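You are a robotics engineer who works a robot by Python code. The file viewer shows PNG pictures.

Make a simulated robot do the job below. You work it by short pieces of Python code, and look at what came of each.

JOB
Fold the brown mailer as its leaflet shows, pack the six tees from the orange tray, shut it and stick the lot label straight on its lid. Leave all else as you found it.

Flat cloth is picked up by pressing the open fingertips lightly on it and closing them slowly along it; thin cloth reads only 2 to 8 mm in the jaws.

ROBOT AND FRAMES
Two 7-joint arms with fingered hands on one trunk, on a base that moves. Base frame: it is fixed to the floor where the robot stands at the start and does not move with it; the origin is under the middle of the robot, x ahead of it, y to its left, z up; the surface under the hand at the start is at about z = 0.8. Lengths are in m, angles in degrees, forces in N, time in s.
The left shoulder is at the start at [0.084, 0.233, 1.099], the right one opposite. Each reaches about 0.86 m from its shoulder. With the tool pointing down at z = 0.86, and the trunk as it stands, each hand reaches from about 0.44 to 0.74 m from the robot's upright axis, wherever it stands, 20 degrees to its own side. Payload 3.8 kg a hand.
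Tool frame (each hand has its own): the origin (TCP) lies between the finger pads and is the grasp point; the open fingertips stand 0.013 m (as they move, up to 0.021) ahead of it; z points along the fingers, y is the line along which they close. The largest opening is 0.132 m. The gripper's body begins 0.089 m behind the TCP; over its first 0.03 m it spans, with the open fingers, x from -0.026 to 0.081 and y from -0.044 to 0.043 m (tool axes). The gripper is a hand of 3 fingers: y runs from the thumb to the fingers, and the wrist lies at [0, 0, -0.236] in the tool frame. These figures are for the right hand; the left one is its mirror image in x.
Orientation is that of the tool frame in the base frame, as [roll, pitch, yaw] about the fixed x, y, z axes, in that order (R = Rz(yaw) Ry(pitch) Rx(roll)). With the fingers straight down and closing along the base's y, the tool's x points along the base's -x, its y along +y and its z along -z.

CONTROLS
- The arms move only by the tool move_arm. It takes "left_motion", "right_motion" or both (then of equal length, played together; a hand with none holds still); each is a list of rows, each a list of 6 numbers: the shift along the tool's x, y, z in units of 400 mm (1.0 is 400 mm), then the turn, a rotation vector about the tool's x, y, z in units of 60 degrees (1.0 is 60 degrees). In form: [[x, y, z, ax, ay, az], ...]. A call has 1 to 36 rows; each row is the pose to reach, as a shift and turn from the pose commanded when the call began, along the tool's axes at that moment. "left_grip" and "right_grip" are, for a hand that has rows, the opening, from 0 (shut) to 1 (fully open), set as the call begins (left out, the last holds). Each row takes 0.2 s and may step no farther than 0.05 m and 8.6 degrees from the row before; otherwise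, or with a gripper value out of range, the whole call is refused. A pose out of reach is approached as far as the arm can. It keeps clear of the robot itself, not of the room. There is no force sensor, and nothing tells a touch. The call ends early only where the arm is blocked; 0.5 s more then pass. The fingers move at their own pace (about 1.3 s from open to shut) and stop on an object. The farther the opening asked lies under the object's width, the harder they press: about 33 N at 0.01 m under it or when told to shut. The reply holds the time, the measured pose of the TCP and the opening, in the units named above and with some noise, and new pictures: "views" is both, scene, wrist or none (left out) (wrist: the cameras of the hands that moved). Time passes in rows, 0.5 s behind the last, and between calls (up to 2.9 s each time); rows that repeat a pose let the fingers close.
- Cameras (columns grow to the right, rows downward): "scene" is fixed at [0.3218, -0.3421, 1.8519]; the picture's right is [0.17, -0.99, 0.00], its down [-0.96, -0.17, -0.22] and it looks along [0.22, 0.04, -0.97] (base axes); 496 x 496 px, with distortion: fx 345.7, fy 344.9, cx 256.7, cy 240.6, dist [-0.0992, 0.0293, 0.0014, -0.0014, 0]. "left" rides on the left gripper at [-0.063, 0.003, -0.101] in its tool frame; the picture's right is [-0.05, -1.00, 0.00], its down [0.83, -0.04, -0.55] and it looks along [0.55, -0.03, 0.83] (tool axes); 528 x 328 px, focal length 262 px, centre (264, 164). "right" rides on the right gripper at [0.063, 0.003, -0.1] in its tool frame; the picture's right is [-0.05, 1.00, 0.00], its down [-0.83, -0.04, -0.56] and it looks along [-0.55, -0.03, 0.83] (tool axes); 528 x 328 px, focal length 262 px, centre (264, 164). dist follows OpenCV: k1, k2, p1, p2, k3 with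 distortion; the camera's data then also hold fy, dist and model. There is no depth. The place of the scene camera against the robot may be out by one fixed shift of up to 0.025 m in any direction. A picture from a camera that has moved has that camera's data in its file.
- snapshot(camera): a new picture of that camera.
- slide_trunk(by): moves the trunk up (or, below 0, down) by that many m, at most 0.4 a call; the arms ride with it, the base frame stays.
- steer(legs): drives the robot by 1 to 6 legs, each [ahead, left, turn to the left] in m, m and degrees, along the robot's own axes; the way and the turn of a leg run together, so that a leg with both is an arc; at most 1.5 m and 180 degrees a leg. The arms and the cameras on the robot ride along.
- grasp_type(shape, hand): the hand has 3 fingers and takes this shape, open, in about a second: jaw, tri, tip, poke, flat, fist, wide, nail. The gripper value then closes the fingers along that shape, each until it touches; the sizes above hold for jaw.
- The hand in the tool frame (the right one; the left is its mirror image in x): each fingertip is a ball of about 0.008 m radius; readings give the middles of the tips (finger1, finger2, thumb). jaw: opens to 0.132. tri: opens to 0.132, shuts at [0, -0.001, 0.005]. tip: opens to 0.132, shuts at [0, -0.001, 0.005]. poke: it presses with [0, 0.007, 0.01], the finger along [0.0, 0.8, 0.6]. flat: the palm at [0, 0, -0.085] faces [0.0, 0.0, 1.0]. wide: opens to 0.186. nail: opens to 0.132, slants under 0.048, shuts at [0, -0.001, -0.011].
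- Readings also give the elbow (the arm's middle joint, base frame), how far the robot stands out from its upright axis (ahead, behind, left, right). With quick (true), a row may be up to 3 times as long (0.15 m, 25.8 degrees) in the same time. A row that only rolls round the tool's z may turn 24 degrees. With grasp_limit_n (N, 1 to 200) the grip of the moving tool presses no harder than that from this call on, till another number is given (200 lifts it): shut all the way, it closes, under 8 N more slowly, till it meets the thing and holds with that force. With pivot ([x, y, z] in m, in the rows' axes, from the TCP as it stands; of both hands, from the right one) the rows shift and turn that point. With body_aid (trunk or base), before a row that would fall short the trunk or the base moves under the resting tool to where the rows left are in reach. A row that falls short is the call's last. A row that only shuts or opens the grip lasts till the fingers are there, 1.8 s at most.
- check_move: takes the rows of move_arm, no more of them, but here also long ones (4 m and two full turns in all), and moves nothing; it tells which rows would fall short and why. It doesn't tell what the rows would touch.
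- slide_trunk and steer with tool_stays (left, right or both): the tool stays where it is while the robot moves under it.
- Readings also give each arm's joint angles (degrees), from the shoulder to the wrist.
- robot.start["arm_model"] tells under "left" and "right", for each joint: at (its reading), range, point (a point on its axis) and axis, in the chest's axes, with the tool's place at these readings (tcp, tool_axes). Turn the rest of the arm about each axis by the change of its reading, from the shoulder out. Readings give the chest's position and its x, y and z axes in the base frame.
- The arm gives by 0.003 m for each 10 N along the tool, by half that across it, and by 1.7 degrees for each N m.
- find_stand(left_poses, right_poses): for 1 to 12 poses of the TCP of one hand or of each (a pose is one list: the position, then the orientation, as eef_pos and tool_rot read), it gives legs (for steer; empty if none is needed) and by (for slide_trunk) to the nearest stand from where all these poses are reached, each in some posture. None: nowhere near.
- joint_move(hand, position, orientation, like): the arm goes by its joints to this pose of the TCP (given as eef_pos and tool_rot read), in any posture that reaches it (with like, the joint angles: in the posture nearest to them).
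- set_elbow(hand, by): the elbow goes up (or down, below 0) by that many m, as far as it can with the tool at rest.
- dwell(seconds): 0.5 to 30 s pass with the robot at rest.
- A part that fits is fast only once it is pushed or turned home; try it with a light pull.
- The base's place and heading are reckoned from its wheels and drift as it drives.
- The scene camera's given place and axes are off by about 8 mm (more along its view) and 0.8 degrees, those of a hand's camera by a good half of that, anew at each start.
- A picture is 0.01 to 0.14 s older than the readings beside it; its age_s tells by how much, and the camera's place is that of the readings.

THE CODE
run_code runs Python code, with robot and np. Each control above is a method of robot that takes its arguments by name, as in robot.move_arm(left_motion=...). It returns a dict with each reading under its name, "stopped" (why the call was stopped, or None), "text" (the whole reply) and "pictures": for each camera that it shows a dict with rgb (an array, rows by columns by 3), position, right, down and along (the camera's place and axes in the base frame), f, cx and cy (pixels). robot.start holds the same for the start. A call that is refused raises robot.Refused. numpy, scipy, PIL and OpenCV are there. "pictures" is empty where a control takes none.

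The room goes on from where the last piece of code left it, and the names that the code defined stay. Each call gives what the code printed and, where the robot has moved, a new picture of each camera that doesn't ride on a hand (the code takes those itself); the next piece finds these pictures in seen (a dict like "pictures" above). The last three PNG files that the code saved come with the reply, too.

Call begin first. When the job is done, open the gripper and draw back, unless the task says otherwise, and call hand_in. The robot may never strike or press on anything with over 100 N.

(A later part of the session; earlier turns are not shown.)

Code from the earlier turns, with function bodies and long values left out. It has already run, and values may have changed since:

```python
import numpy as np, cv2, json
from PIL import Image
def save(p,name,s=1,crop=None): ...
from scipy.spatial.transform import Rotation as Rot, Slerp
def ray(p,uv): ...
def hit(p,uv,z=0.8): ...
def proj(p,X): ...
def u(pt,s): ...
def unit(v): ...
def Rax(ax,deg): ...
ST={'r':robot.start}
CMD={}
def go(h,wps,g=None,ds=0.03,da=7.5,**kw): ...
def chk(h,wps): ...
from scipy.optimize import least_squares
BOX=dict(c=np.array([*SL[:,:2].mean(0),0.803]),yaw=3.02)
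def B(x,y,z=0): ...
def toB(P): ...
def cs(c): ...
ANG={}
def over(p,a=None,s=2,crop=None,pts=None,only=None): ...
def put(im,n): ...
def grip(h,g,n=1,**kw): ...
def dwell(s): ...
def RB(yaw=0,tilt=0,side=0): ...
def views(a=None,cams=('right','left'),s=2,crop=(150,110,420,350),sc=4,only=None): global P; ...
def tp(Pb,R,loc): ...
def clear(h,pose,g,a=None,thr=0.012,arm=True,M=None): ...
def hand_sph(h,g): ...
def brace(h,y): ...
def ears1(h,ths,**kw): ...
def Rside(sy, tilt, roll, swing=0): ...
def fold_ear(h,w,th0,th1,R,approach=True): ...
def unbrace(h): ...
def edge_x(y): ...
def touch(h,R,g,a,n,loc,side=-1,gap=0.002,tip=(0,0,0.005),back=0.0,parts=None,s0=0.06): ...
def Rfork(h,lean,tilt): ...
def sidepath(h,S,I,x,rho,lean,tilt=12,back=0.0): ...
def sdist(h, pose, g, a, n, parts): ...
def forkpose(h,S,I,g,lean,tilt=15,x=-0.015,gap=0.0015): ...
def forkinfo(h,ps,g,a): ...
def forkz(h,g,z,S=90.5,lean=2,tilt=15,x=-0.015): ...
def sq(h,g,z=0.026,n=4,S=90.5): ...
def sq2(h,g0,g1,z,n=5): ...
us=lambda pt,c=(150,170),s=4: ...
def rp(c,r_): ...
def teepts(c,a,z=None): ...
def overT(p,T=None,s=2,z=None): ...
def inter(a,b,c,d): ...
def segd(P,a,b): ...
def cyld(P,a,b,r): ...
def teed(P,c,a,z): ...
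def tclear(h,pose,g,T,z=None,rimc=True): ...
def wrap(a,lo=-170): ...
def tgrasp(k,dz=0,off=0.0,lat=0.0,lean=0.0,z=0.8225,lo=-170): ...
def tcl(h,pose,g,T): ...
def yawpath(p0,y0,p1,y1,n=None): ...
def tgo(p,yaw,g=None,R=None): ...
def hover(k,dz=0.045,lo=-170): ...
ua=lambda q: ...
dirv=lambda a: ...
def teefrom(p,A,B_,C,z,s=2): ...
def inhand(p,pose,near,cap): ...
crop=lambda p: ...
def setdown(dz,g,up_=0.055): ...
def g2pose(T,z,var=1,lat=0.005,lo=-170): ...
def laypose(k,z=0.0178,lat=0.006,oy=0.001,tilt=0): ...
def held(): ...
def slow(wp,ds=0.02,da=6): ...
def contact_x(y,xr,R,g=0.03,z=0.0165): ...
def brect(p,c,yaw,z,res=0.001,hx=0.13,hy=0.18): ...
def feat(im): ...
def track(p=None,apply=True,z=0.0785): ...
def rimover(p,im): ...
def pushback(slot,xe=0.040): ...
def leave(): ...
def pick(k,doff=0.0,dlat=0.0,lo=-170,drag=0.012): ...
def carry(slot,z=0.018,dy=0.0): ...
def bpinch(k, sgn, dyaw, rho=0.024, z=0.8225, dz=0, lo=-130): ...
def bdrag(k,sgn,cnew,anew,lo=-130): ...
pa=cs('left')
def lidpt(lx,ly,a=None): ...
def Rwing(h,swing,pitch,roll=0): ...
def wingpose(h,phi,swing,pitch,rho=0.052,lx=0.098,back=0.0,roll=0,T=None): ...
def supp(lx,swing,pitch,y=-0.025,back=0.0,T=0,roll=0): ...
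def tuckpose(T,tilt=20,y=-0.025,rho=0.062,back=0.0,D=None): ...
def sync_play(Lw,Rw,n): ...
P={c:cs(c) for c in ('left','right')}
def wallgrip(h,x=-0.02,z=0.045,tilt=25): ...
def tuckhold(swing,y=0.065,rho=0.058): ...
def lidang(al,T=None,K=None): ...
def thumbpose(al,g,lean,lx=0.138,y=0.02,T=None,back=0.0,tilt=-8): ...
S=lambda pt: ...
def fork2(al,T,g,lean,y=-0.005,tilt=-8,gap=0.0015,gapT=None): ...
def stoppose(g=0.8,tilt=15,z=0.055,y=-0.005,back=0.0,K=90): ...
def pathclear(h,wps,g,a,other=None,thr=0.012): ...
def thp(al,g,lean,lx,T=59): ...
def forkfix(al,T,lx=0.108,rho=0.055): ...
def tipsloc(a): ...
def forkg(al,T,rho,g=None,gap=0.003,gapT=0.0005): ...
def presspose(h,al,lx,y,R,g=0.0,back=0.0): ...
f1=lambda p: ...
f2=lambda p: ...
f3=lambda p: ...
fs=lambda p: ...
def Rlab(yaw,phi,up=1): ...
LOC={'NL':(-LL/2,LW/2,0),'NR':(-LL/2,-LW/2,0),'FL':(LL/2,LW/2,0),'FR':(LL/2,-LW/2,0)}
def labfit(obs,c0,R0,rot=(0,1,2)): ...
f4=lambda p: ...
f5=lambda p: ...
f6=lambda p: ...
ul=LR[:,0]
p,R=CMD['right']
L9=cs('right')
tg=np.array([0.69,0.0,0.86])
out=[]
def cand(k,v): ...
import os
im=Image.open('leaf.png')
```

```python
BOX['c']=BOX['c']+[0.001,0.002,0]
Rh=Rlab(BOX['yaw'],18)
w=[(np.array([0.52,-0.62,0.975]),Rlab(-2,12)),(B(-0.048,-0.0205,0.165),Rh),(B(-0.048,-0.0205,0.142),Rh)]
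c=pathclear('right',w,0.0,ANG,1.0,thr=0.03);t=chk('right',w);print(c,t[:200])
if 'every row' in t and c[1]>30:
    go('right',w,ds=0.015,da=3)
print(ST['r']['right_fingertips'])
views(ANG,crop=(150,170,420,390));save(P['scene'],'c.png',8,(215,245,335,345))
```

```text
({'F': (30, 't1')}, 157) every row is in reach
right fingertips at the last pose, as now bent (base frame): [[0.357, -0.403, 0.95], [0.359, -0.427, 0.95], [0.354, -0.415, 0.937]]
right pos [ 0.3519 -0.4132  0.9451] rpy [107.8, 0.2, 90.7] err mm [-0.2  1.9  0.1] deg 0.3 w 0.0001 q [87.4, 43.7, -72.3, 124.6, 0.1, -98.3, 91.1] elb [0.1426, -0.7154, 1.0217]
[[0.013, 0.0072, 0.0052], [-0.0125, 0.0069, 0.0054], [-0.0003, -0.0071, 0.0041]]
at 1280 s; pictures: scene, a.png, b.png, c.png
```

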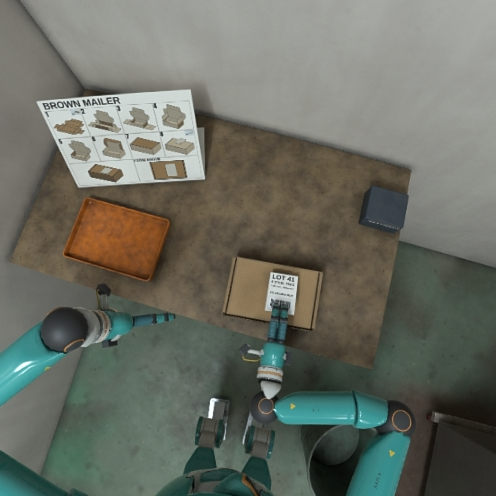

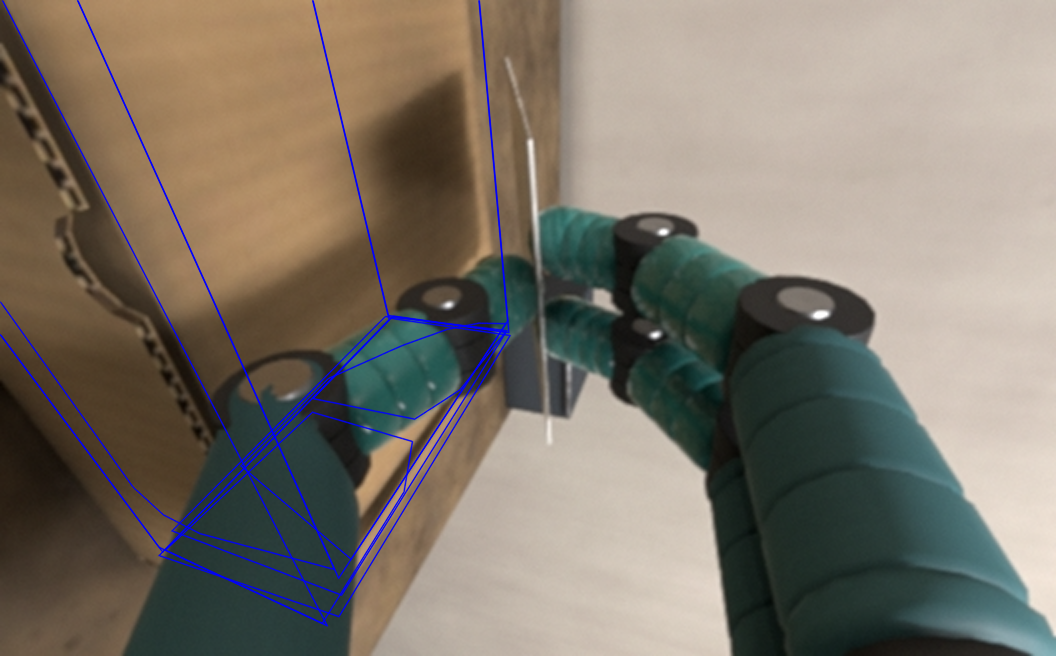

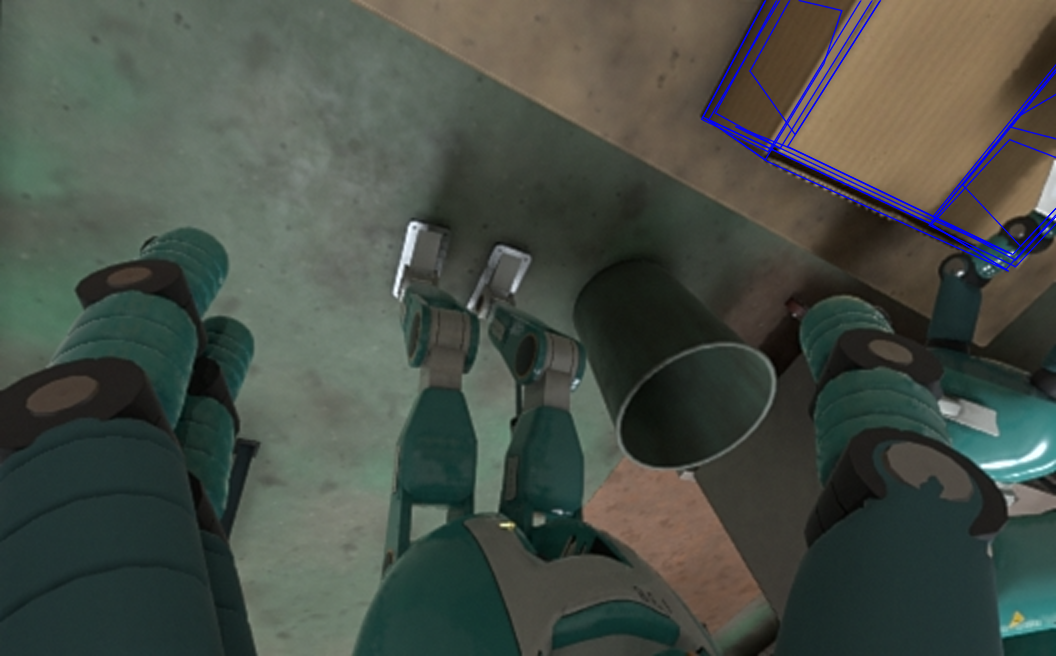

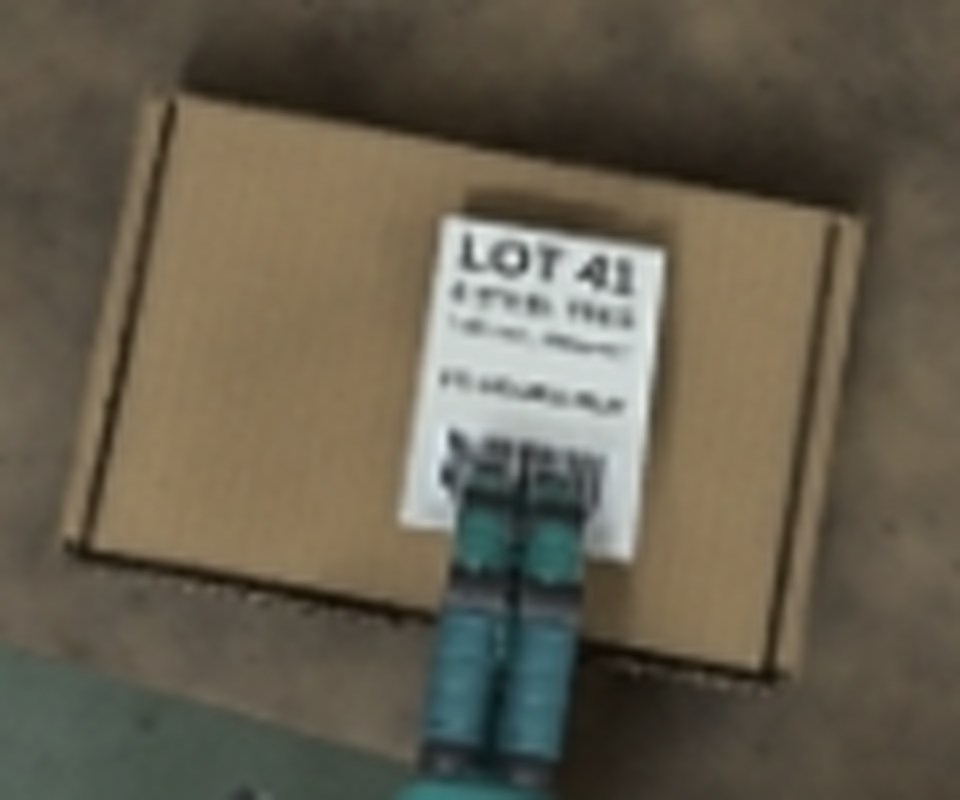

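```python
PS0=P['scene'];PR0=P['right']
w=[(B(-0.03,0.17,0.22),RB(70,-5,-15)),(B(0.02,0.085,0.19),RB(90,-8,-15))]
c=pathclear('left',w,1.0,ANG,0.0,thr=0.03);t=chk('left',w);print(c,t[:100])
if 'every row' in t and c[1]>25:
    go('left',w,ds=0.025)
    PL0=cs('left');save(PL0,'a.png',3,(90,20,440,328));put(over(PL0,ANG,3,(90,20,440,328)),'b.png')
```

```text
({}, 60) every row is in reach
left fingertips at the last pose, as now bent (base frame): [[0.349, -0.301, 0
left pos [ 0.4193 -0.3091  0.9934] rpy [-165.2, -8.0, -89.4] err mm [ 0.5 -0.3  0.4] deg 0.2 w 0.1317 q [135.7, 44.6, -106.2, 72.8, -65.0, 64.0, 52.0] elb [0.1439, -0.0756, 1.2567]
at 1283 s; pictures: scene, a.png, b.png
```

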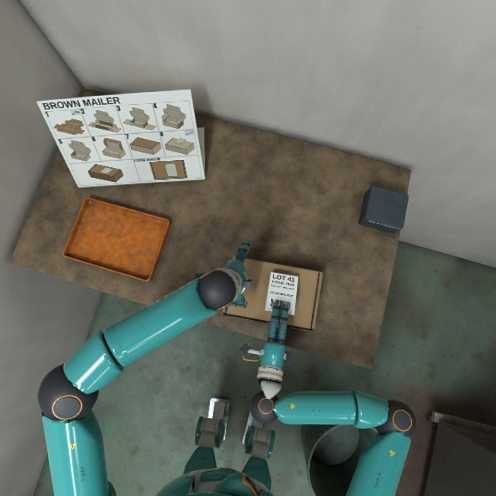

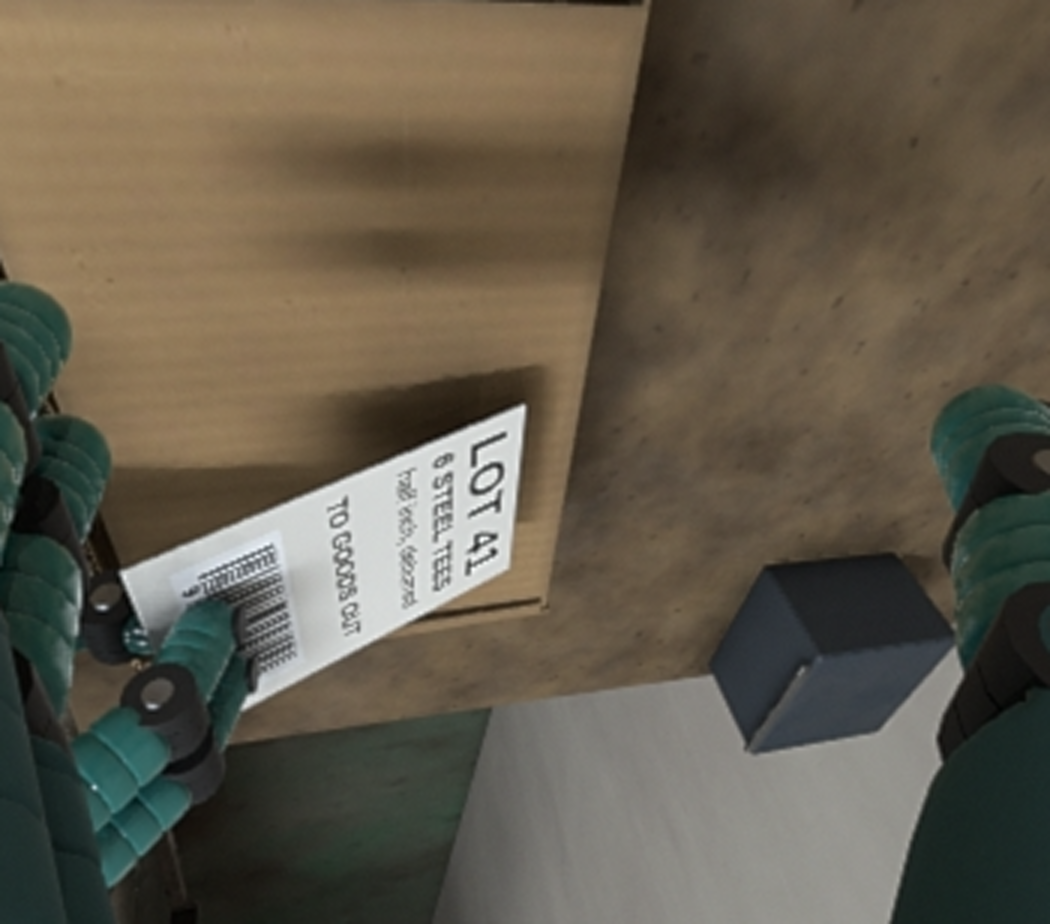

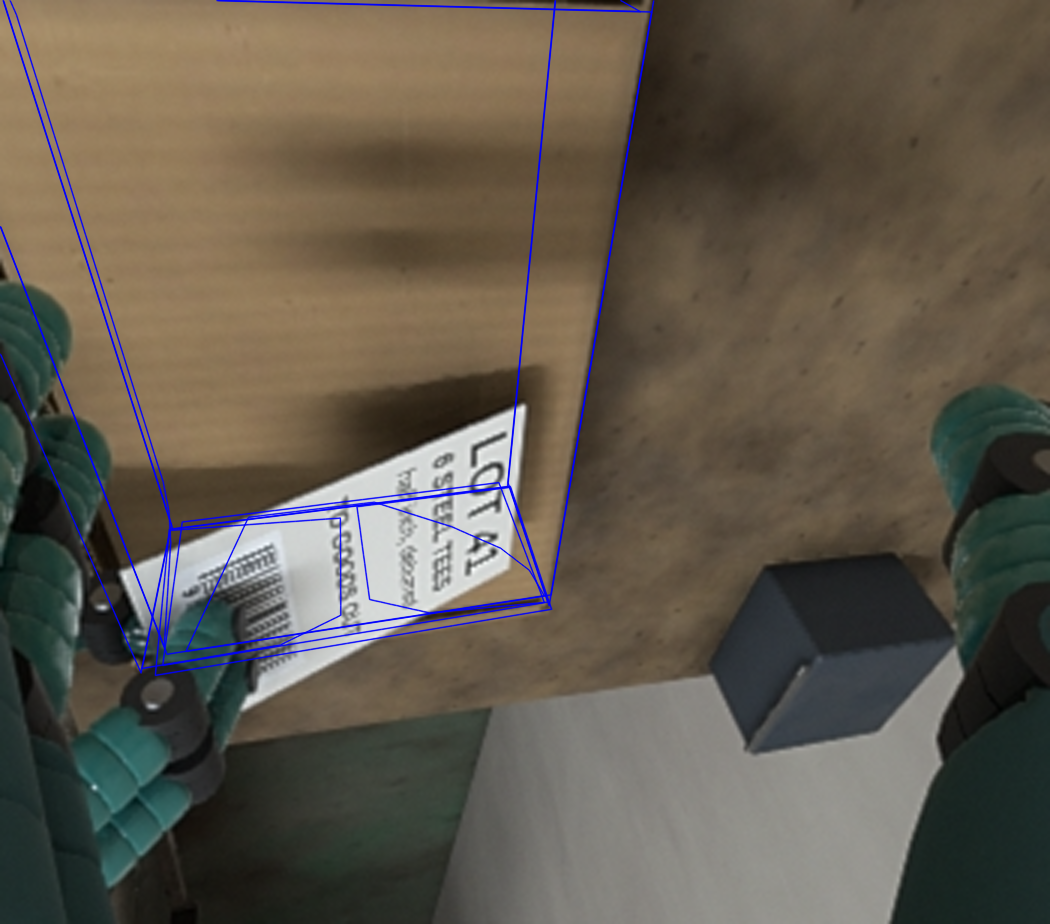

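```python
fl=lambda p:u(p,3)+[90,20];S=lambda pt:u(pt,8)+[215,245]
BP={'lBL':(.083,.1185,.080),'lBR':(.083,-.1185,.080),'lFL':(-.078,.1185,.0786),'lFR':(-.078,-.1185,.0786),'wBL':(.083,.1295,.080),'wBR':(.083,-.1295,.080),'wFL':(-.083,.1295,.080),'wFR':(-.083,-.1295,.080)}
def joint(obs,lab0,lr0,flat=False):
    cams=[]
    for p,_,_ in obs:
        if not any(p is c for c in cams): cams.append(p)
    c0=BOX['c'].copy();y0=BOX['yaw']
    def un(x):
        Rb=Rax([0,0,1],y0+x[2]);cb=c0+[x[0]*1e-3,x[1]*1e-3,0]
        lc=np.array(lab0)+x[3:6]*1e-3;lr=Rot.from_euler('xyz',np.array(lr0)+x[6:9],degrees=True).as_matrix()
        pt=lambda k:cb+Rb@(np.array(BP[k]) if k in BP else lc+lr@np.array(LOC[k]))
        return cb,Rb,lc,pt
    def rs(x):
        cb,Rb,lc,pt=un(x);r=[]
        for p,uv,k in obs:
            i=[j for j,c in enumerate(cams) if c is p][0];d=x[9+3*i:12+3*i]*1e-3
            if isinstance(k,tuple):
                A,B_=[pt(j)-d for j in k];nn=unit(np.cross(A-p['position'],B_-p['position']));r.append(ray(p,uv)[0]@nn*p['f'])
            else: r+=list(proj(p,pt(k)-d)[0]-uv)
        pr=np.r_[x[9:12]*2,x[12:]*0.15]
        if flat: pr=np.r_[pr,x[5]*3,x[6]*3,x[7]*3]
        return np.r_[r,pr]
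    s=least_squares(rs,np.zeros(9+3*len(cams)));x=s.x;cb,Rb,lc,pt=un(x)
    print('box',np.round(cb,4),round(y0+x[2],2),'label in box',np.round(lc,4),np.round(np.array(lr0)+x[6:9],2),'cam shifts',np.round(x[9:],1));print(np.round(s.fun,1))
    print({k:np.round(Rb.T@(pt(k)-cb),4) for k in LOC})
    return cb,y0+x[2],lc,np.array(lr0)+x[6:9]
obs=[(PL0,fl((120,572)),'NL'),(PL0,fl((526,404)),'FL'),(PL0,fl((510,569)),'FR'),(PL0,fl((250,706)),('NR','FR')),(PL0,fl((648,5)),('wBL','wBR')),(PL0,fl((548,610)),'wBR'),(PL0,fl((560,4)),('lBL','lFL')),(PL0,fl((5,272)),('lFL','lFR')),(PL0,fl((57,400)),('lFL','lFR')),(PL0,fl((119,560)),('lFL','lFR')),
(PS0,S((445,213)),'FL'),(PS0,S((667,246)),'FR'),(PS0,S((401,522)),'NL'),(PS0,S((632,560)),'NR'),(PS0,S((143,93)),'wBL'),(PS0,S((866,213)),'wBR'),(PS0,S((800,678)),'wFR'),(PS0,S((60,540)),'wFL'),(PS0,S((180,96)),'lBL'),(PS0,S((832,208)),'lBR'),(PS0,S((90,540)),'lFL'),(PS0,S((766,662)),'lFR'),(PS0,S((500,152)),('wBL','wBR')),
(PR0,u((529,139),2),'NL'),(PR0,u((549,444),2),'NR'),(PR0,u((507,58),2),'FL'),(PR0,u((470,5),2),('wBL','wBR')),(PR0,u((479,240),2),('wBL','wBR'))]
J=joint(obs,[0,-0.02,0.12],[0,24,0])
```

```text
box [ 0.3979 -0.3939  0.803 ] 0.54 label in box [ 0.0013 -0.0208  0.1283] [-0.56 22.4  -0.06] cam shifts [-0.  -0.   1.   1.   4.4  3.4 -0.1  0.4  7.3]
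[-1.3  0.6  1.7 -0.6  0.8  0.3 -1.3  1.4 -0.6  0.8 -0.4 -0.7 -0.9 -0.4  0.1 -0.5  0.1  0.1 -0.6 -0.5  0.3 -0.1  0.5 -0.6 -0.4 -0.2 -0.4  0.5 -0.2  1.6 -0.3
 -0.3  0.  -0.2  0.4  0.5  0.1 -0.   0.3  0.2 -0.4 -0.9  0.4 -1.2  0.5 -1.9  5.  -0.  -0.1  2.   0.1  0.7  0.5 -0.   0.1  1.1]
{'NL': array([-0.0527,  0.0181,  0.1501]), 'NR': array([-0.0525, -0.0595,  0.1508]), 'FL': array([0.055 , 0.018 , 0.1057]), 'FR': array([ 0.0552, -0.0597,  0.1064])}
at 1283 s; pictures: none, as the robot has not moved
```

```python
BOX['c']=np.array([0.3979,-0.3939,0.803]);BOX['yaw']=0.54
p,R=CMD['right']
go('right',[(p+[0.0012,0,-0.017],R)],ds=0.004);dwell(0.5)
PL1=cs('left');PS1=cs('scene');PR1=cs('right')
from scipy.ndimage import map_coordinates
def edgefit(p,a,b,half=4,n=24,ch=None,t0=0.08,t1=0.92):
    im=p['rgb'].astype(float);im=im.mean(2) if ch is None else im[...,ch]
    a,b=np.array(a,float),np.array(b,float);d=unit(b-a);nn=np.array([-d[1],d[0]]);out=[]
    ss=np.linspace(-half,half,8*half+1)
    for t in np.linspace(t0,t1,n):
        c=a+(b-a)*t;pr=np.mean([map_coordinates(im,((c+d*k)[None]+ss[:,None]*nn).T[::-1],order=1) for k in (-1,0,1)],0)
        g=abs(np.gradient(pr));g=np.maximum(g-0.4*g.max(),0);out.append(c+nn*(g@ss/g.sum()))
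    return np.array(out)
def lineang(p,uv,z):
    X=toB(np.array([np.ravel(hit(p,x,z)) for x in uv]))[:,:2];m=X.mean(0);v=np.linalg.svd(X-m)[2]
    return m,np.degrees(np.arctan2(v[0,1],v[0,0]))%180,np.std((X-m)@v[1])
save(PL1,'a.png',3,(90,20,440,328));save(PS1,'c.png',8,(215,245,335,345));save(PR1,'b.png',2)
```

```text
right pos [ 0.3525 -0.4154  0.9296] rpy [107.8, 0.1, 90.7] err mm [-0.8 -0.3  1.6] deg 0.2 w 0.0001 q [86.4, 43.5, -74.1, 123.5, -1.7, -97.2, 92.5] elb [0.1412, -0.7156, 1.0122]
at 1285 s; pictures: scene, a.png, c.png, b.png
```

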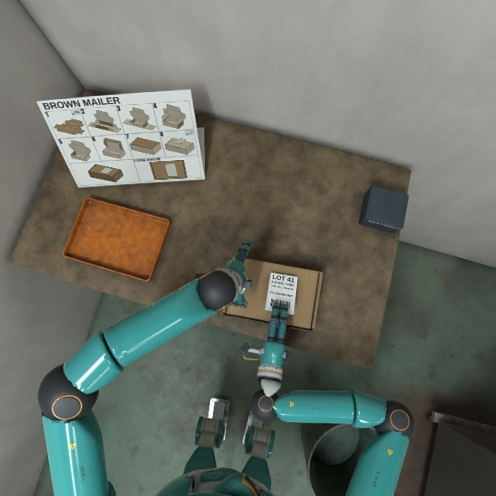

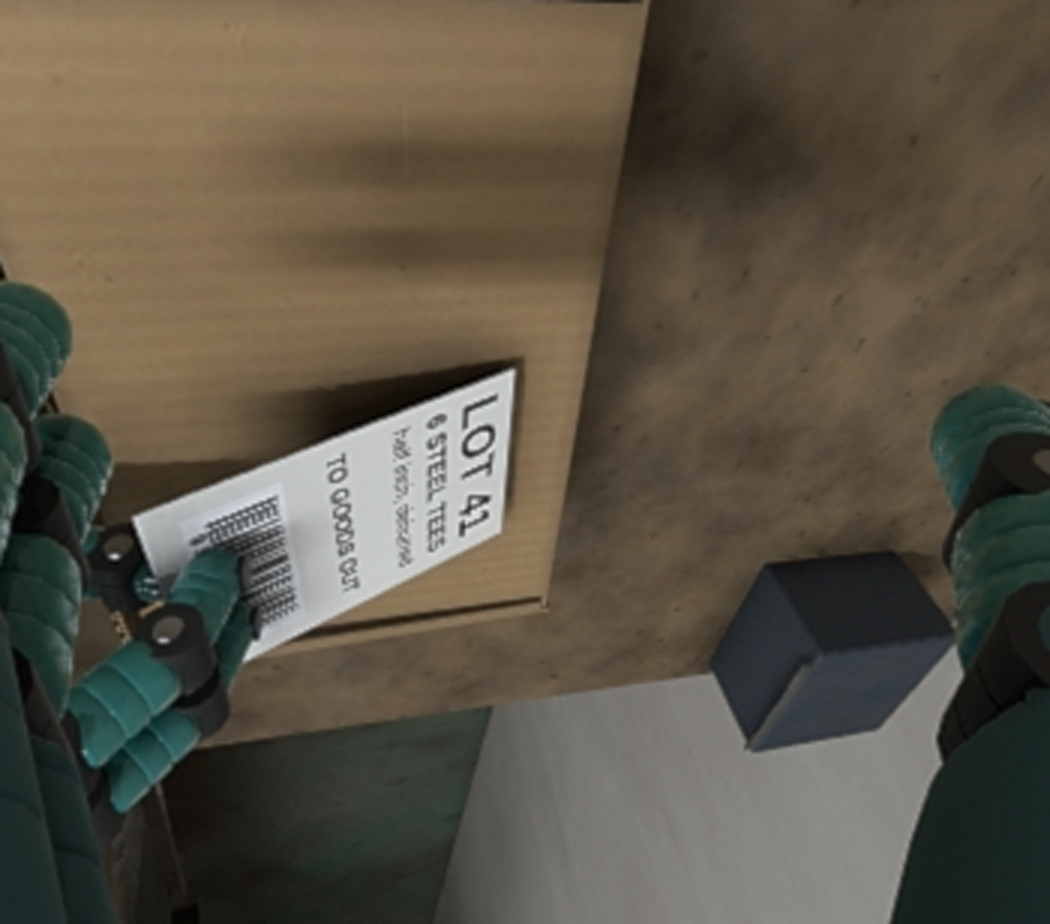

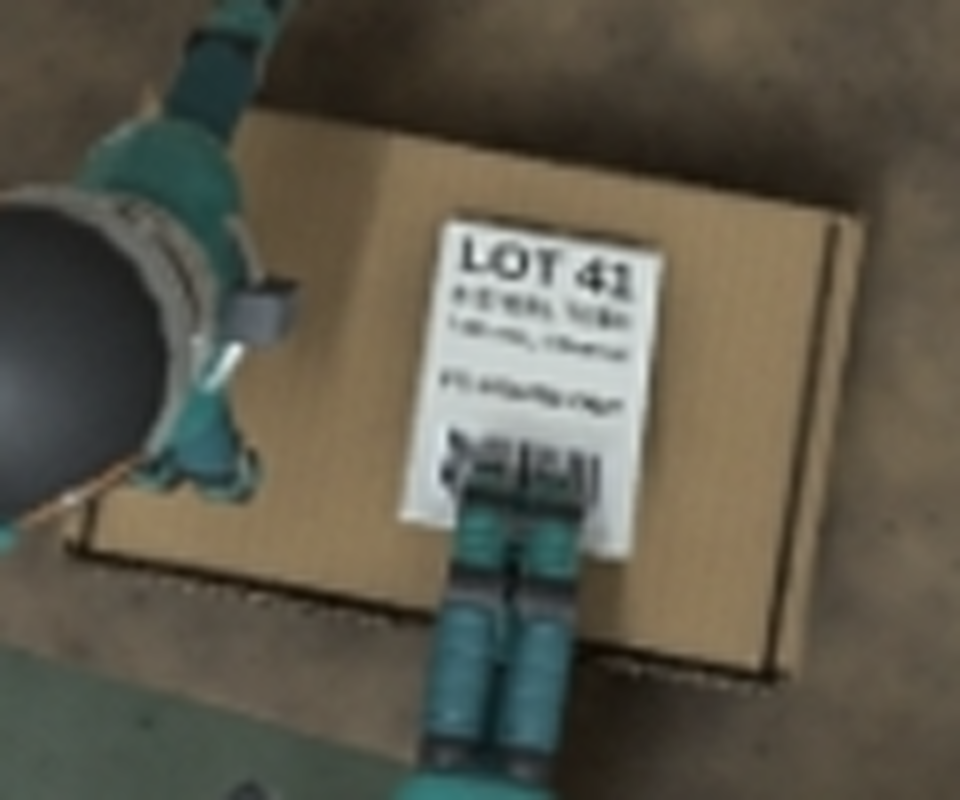

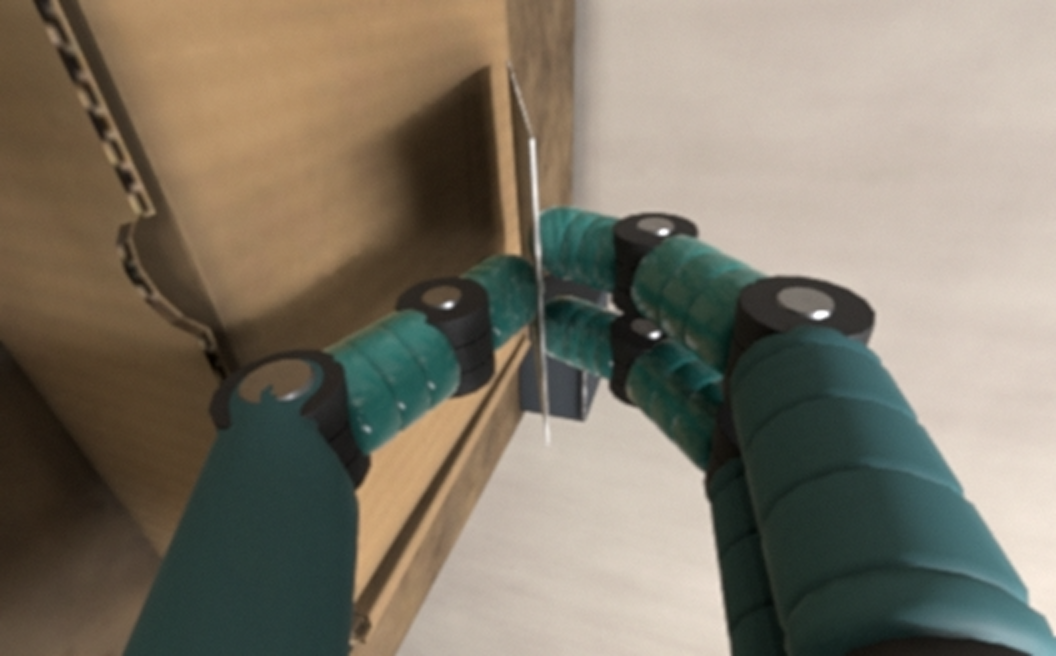

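```python
def skew(PL,PS,lab_l,lab_s,zf,zn):
    e=edgefit(PL,fl((648,5)),fl((550,600)),3);print('L back',lineang(PL,e,0.8815))
    e=edgefit(PL,fl(lab_l['FL']),fl(lab_l['FR']),3);print('L far ',lineang(PL,e,zf))
    e=edgefit(PS,S((260,112)),S((830,207)),2);print('S back',lineang(PS,e,0.8815))
    e=edgefit(PS,S(lab_s['FL']),S(lab_s['FR']),2,ch=2);print('S far ',lineang(PS,e,zf))
    for a_,b_ in (('FL','NL'),('FR','NR')):
        e=edgefit(PS,S(lab_s[a_]),S(lab_s[b_]),2,ch=2)
        X=toB(np.array([np.ravel(hit(PS,x,z)) for x,z in zip(e,zf+(zn-zf)*np.linspace(.08,.92,len(e)))]));k=np.polyfit(X[:,0],X[:,1],1);print('S side',a_,np.degrees(np.arctan(k[0])).round(2),k[1].round(4))
skew(PL1,PS1,{'FL':(516,368),'FR':(501,532)},{'FL':(445,218),'FR':(664,252),'NL':(400,518),'NR':(630,558)},0.891,0.935)
```

```text
L back (array([0.0809, 0.0242]), np.float64(89.96836337696793), np.float64(0.00012682970560438228))
L far  (array([ 0.0534, -0.0188]), np.float64(90.55879435718097), np.float64(8.918574363479207e-05))
S back (array([ 0.0805, -0.0189]), np.float64(89.55899384923245), np.float64(0.0002229354718401454))
S far  (array([ 0.0525, -0.0259]), np.float64(90.49097983646728), np.float64(0.00029929207734465346))
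S side FL 0.4 0.0126
S side FR -0.1 -0.0637
at 1285 s; pictures: none, as the robot has not moved
```

```python
p,R=CMD['right'];Rc=Rax([0,0,1],-0.6);cen=p+R[:,2]*0.05
p1=cen+Rc@(p-cen)+[0.0015,0,0];R1=Rc@R;YL=np.degrees(np.arctan2(R1[1,2],R1[0,2]));print(YL)
ux=np.array([np.cos(np.radians(YL)),np.sin(np.radians(YL)),0]);uz=np.array([0,0,1.])
Pn0=p1+R1[:,2]*0.0045+[0,0,-0.007]
E=Pn0+0.1035*(ux*np.cos(np.radians(22.8))-uz*np.sin(np.radians(22.8)));print('edge',toB(E))
def layp(th,phi):
    R=Rlab(YL,phi);return (E+0.1035*(-ux*np.cos(np.radians(th))+uz*np.sin(np.radians(th)))-R[:,2]*0.0045,R)
for th,phi in ((22.8,18),(20,20),(18,22),(16,24),(15,25)):
    print(th,phi,np.round(toB(layp(th,phi)[0]),4),clear('right',layp(th,phi),0.02,ANG,0.02),clear('right',layp(th,phi),0.1,ANG,0.02),chk('right',[layp(th,phi)])[:22])
go('right',[(p1,R1)],quiet=True);go('right',[layp(22.8,18),layp(20,20)],ds=0.002,da=1);dwell(0.5)
PL2=cs('left');PS2=cs('scene');PR2=cs('right')
save(PL2,'a.png',3,(90,20,440,328));save(PS2,'c.png',8,(215,245,335,345));save(PR2,'b.png',2)
```

```text
0.10000000000000007
edge [ 0.0563 -0.021   0.0765]
22.8 18 [-0.0433 -0.0203  0.118 ] {'F': (5, 't1'), 'D': (12, 't2'), 'T': (12, 't2')} {'F': (4, 't2'), 'D': (9, 't2'), 'T': (9, 't2')} every row is in reach

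20 20 [-0.0451 -0.0203  0.1134] {'F': (5, 't2'), 'D': (10, 't2'), 'T': (10, 't2')} {'F': (3, 't2'), 'D': (7, 't2'), 'T': (7, 't2')} every row is in reach

18 22 [-0.0463 -0.0203  0.1102] {'F': (4, 't2'), 'D': (8, 't2'), 'T': (8, 't2')} {'F': (1, 't2'), 'D': (5, 't2'), 'T': (5, 't2')} every row is in reach

16 24 [-0.0473 -0.0202  0.1069] {'F': (3, 't2'), 'D': (7, 't2'), 'T': (7, 't2')} {'F': (0, 't2'), 'D': (4, 't2'), 'T': (4, 't2')} every row is in reach

15 25 [-0.0477 -0.0202  0.1052] {'F': (2, 't2'), 'D': (6, 't2'), 'T': (6, 't2')} {'F': (0, 't2'), 'D': (3, 't2'), 'T': (3, 't2')} every row is in reach

right pos [ 0.3528 -0.4137  0.9167] rpy [109.9, 0.0, 90.1] err mm [-0.2  0.9  0.3] deg 0.1 w 0.0001 q [85.5, 42.8, -73.5, 122.4, -0.4, -96.8, 92.3] elb [0.1413, -0.7129, 1.0077]
at 1288 s; pictures: scene, a.png, c.png, b.png
```

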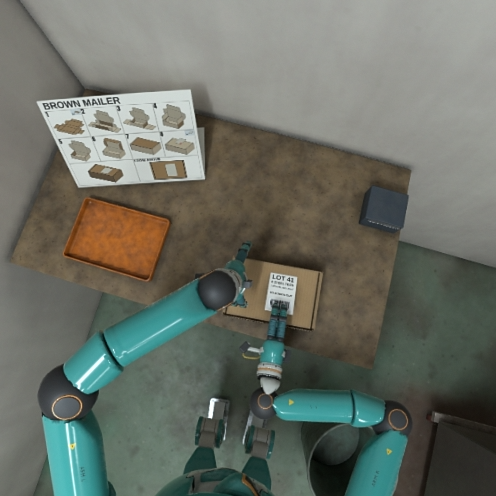

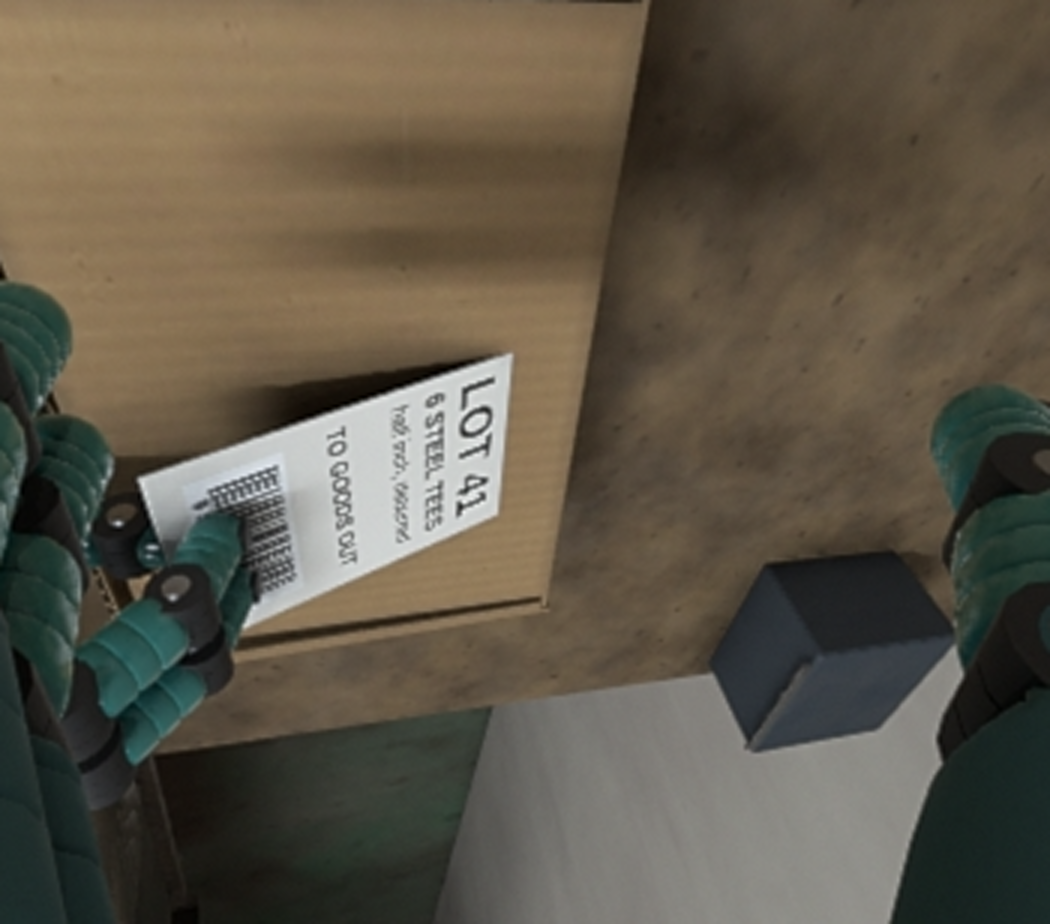

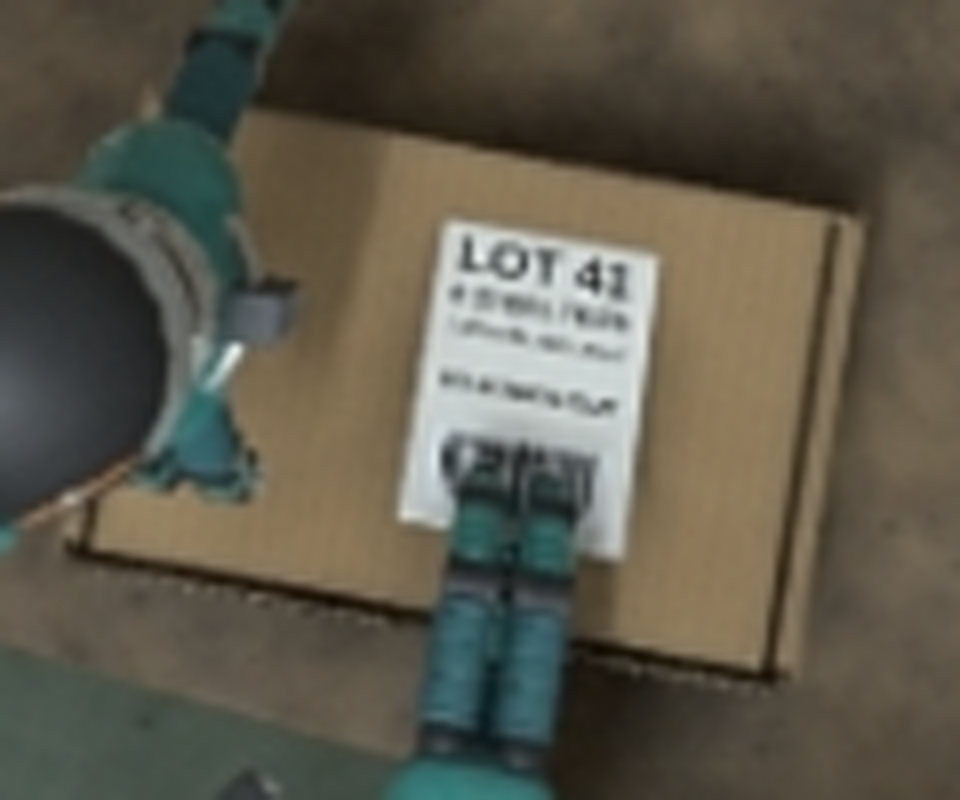

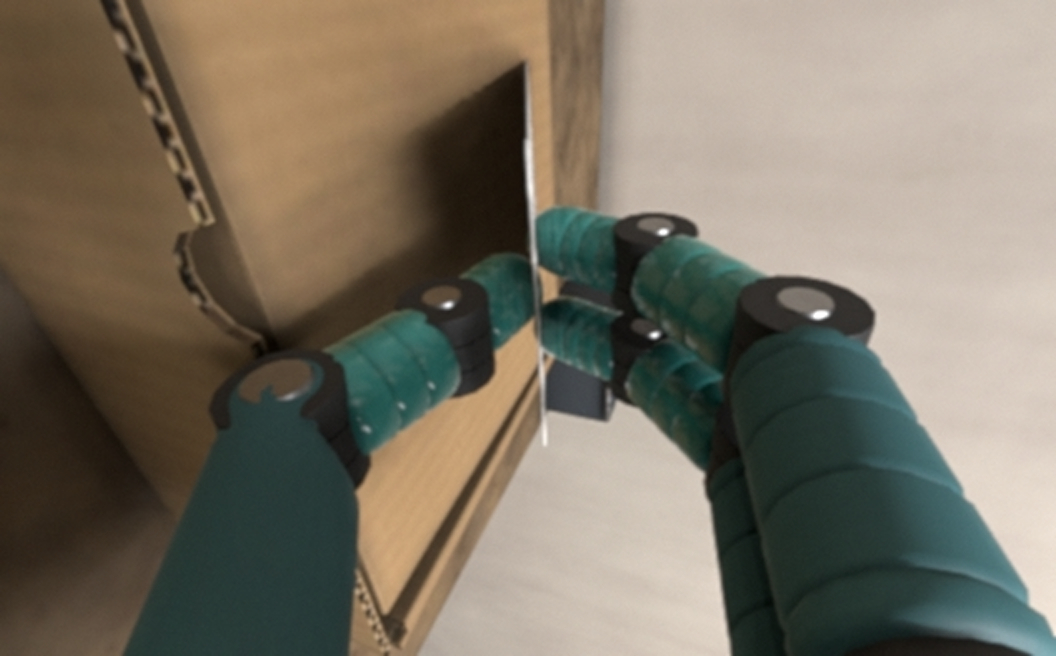

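```python
skew(PL2,PS2,{'FL':(513,353),'FR':(498,515)},{'FL':(443,220),'FR':(660,255),'NL':(398,519),'NR':(623,560)},0.882,0.920)
go('right',[layp(18,22)],ds=0.002,da=1)
Rpin=RB(0,20,-15)
def pinpose(xb,yb,zs,up=0.0,th=0.0,R=None,tipx=0.012):
    R=Rpin if R is None else R
    n=np.array([np.sin(np.radians(th)),0,np.cos(np.radians(th))])
    return tp(np.array([xb,yb,zs])+n*0.008+[0,0,up],R,(tipx,0.0085,0.005))
zs=0.0782+0.013*np.tan(np.radians(18))+0.0005
q=pinpose(0.043,-0.0205,zs,0.010,18);print(toB(q[0]))
C,r_,tag=hand_sph('left',0.05);Cb=toB(C@q[1].T+q[0]);hgt=(Cb[:,2]-(0.0787+np.maximum(0.056-Cb[:,0],0)*np.tan(np.radians(18))))*np.cos(np.radians(18))-r_
k=np.argsort(hgt)[:5];print([(tag[i],np.round(Cb[i],3),round(hgt[i],4)) for i in k])
w=[(B(0.05,0.06,0.17),RB(45,10,-15)),(q[0]+[0.005,0.005,0.04],Rpin),q]
c=pathclear('left',w,0.05,ANG,0.02,thr=0.02);t=chk('left',w);print(c,t[:60])
```

```text
L back (array([0.0809, 0.0242]), np.float64(89.97839064933538), np.float64(0.00013727835669529142))
L far  (array([ 0.0545, -0.0196]), np.float64(90.05971890418537), np.float64(0.00011784781081164229))
S back (array([ 0.0805, -0.0189]), np.float64(89.57352486569424), np.float64(0.00020745679689430577))
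S far  (array([ 0.0531, -0.0256]), np.float64(89.52978344872447), np.float64(0.0006319028380738098))
S side FL -0.11 0.0128
S side FR -0.61 -0.0635
right pos [ 0.3515 -0.4149  0.9135] rpy [111.8, -0.1, 90.0] err mm [-0.3 -0.3  0.3] deg 0.2 w 0.0001 q [86.6, 43.2, -73.4, 122.7, 2.6, -96.9, 92.8] elb [0.1423, -0.7149, 1.0109]
[ 0.0543 -0.0274  0.1112]
[('f3', array([ 0.045, -0.023,  0.102]), np.float64(0.0107)), ('f3', array([ 0.044, -0.017,  0.104]), np.float64(0.0125)), ('f3', array([ 0.043, -0.012,  0.106]), np.float64(0.0143)), ('f3', array([ 0.043, -0.007,  0.108]), np.float64(0.0161)), ('f2', array([ 0.042, -0.002,  0.111]), np.float64(0.0165))]
({'D': (16, 'f3')}, 38) every row is in reach
left fingertips at the last pose, as n
at 1289 s; pictures: scene
```

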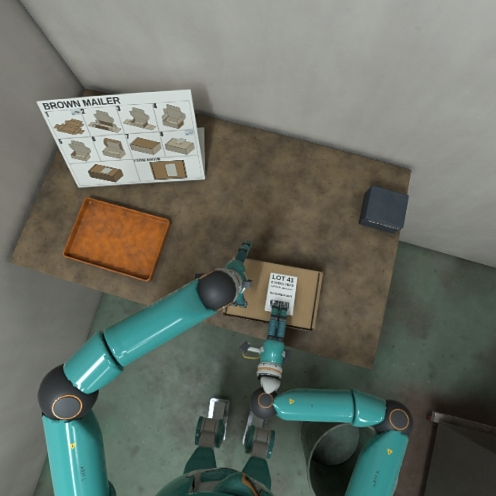

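```python
grip('left',0.03,1)
go('left',w,ds=0.015,da=6);dwell(0.5);print(ST['r']['left_fingertips'])
PL3=cs('left');PS3=cs('scene');PR3=cs('right')
save(PL3,'a.png',2);save(PR3,'b.png',2)
```

```text
left g 0.03 w 0.0031 [[-0.0121, 0.0087, 0.0057], [0.0127, 0.0093, 0.0047], [-0.0001, -0.0112, 0.0036]]
left pos [ 0.4524 -0.4213  0.914 ] rpy [-165.0, 19.9, -179.3] err mm [-0.1 -0.5 -0.2] deg 0.2 w 0.0032 q [122.5, 28.7, -97.0, 58.8, -76.5, 54.8, -36.6] elb [0.1728, -0.1476, 1.1794]
[[-0.0121, 0.0087, 0.0057], [0.0127, 0.0103, 0.0048], [-0.0001, -0.0112, 0.0036]]
at 1299 s; pictures: scene, a.png, b.png
```

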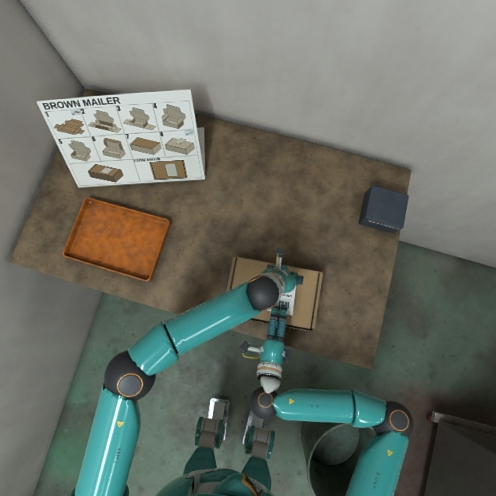

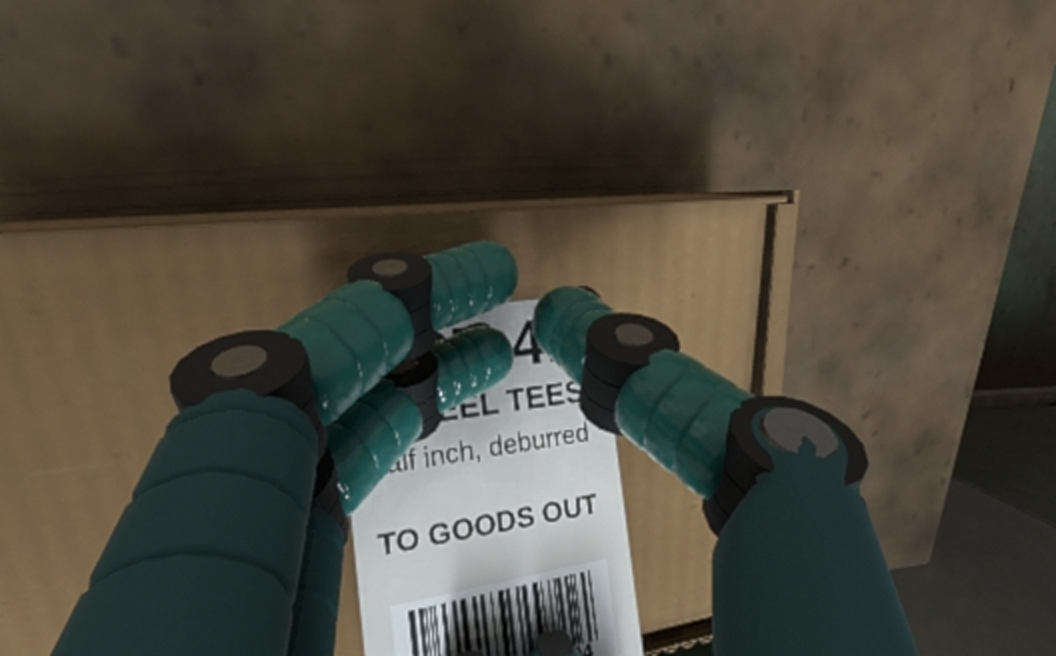

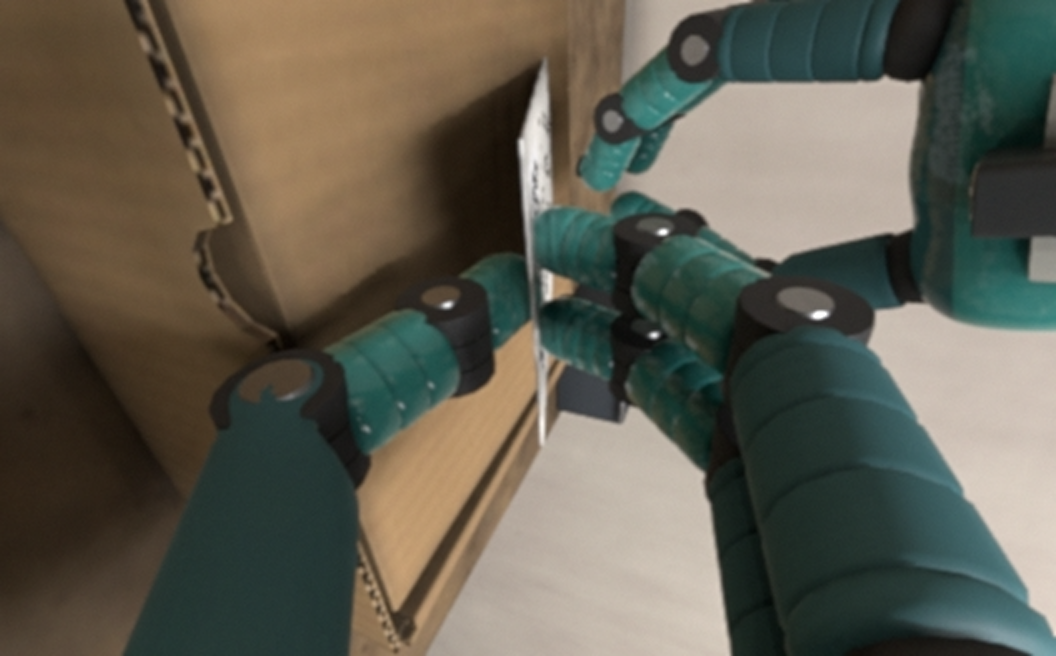

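```python
go('left',[pinpose(0.043,-0.0205,zs,0.002,18)],ds=0.002);dwell(0.5)
A1=cs('right');save(A1,'a.png',7,(230,10,350,130))
go('left',[pinpose(0.043,-0.0205,zs,-0.0015,18)],ds=0.001);dwell(0.5);print(ST['r']['left_fingertips'])
A2=cs('right');save(A2,'b.png',7,(230,10,350,130));PL4=cs('left');save(PL4,'c.png',2)
```

```text
left pos [ 0.4533 -0.4209  0.9062] rpy [-165.0, 20.1, -179.2] err mm [ 0.8 -0.1 -0. ] deg 0.3 w 0.0032 q [121.7, 28.3, -97.3, 58.5, -76.9, 54.1, -36.6] elb [0.1719, -0.1407, 1.1733]
left pos [ 0.4525 -0.4205  0.9044] rpy [-165.0, 20.1, -179.2] err mm [-0.   0.3  1.7] deg 0.3 w 0.0035 q [121.6, 28.4, -97.4, 58.9, -77.2, 53.7, -36.2] elb [0.1701, -0.1471, 1.1725]
[[-0.0121, 0.0087, 0.0057], [0.013, 0.0093, 0.0049], [-0.0001, -0.0112, 0.0036]]
at 1302 s; pictures: scene, a.png, b.png, c.png
```

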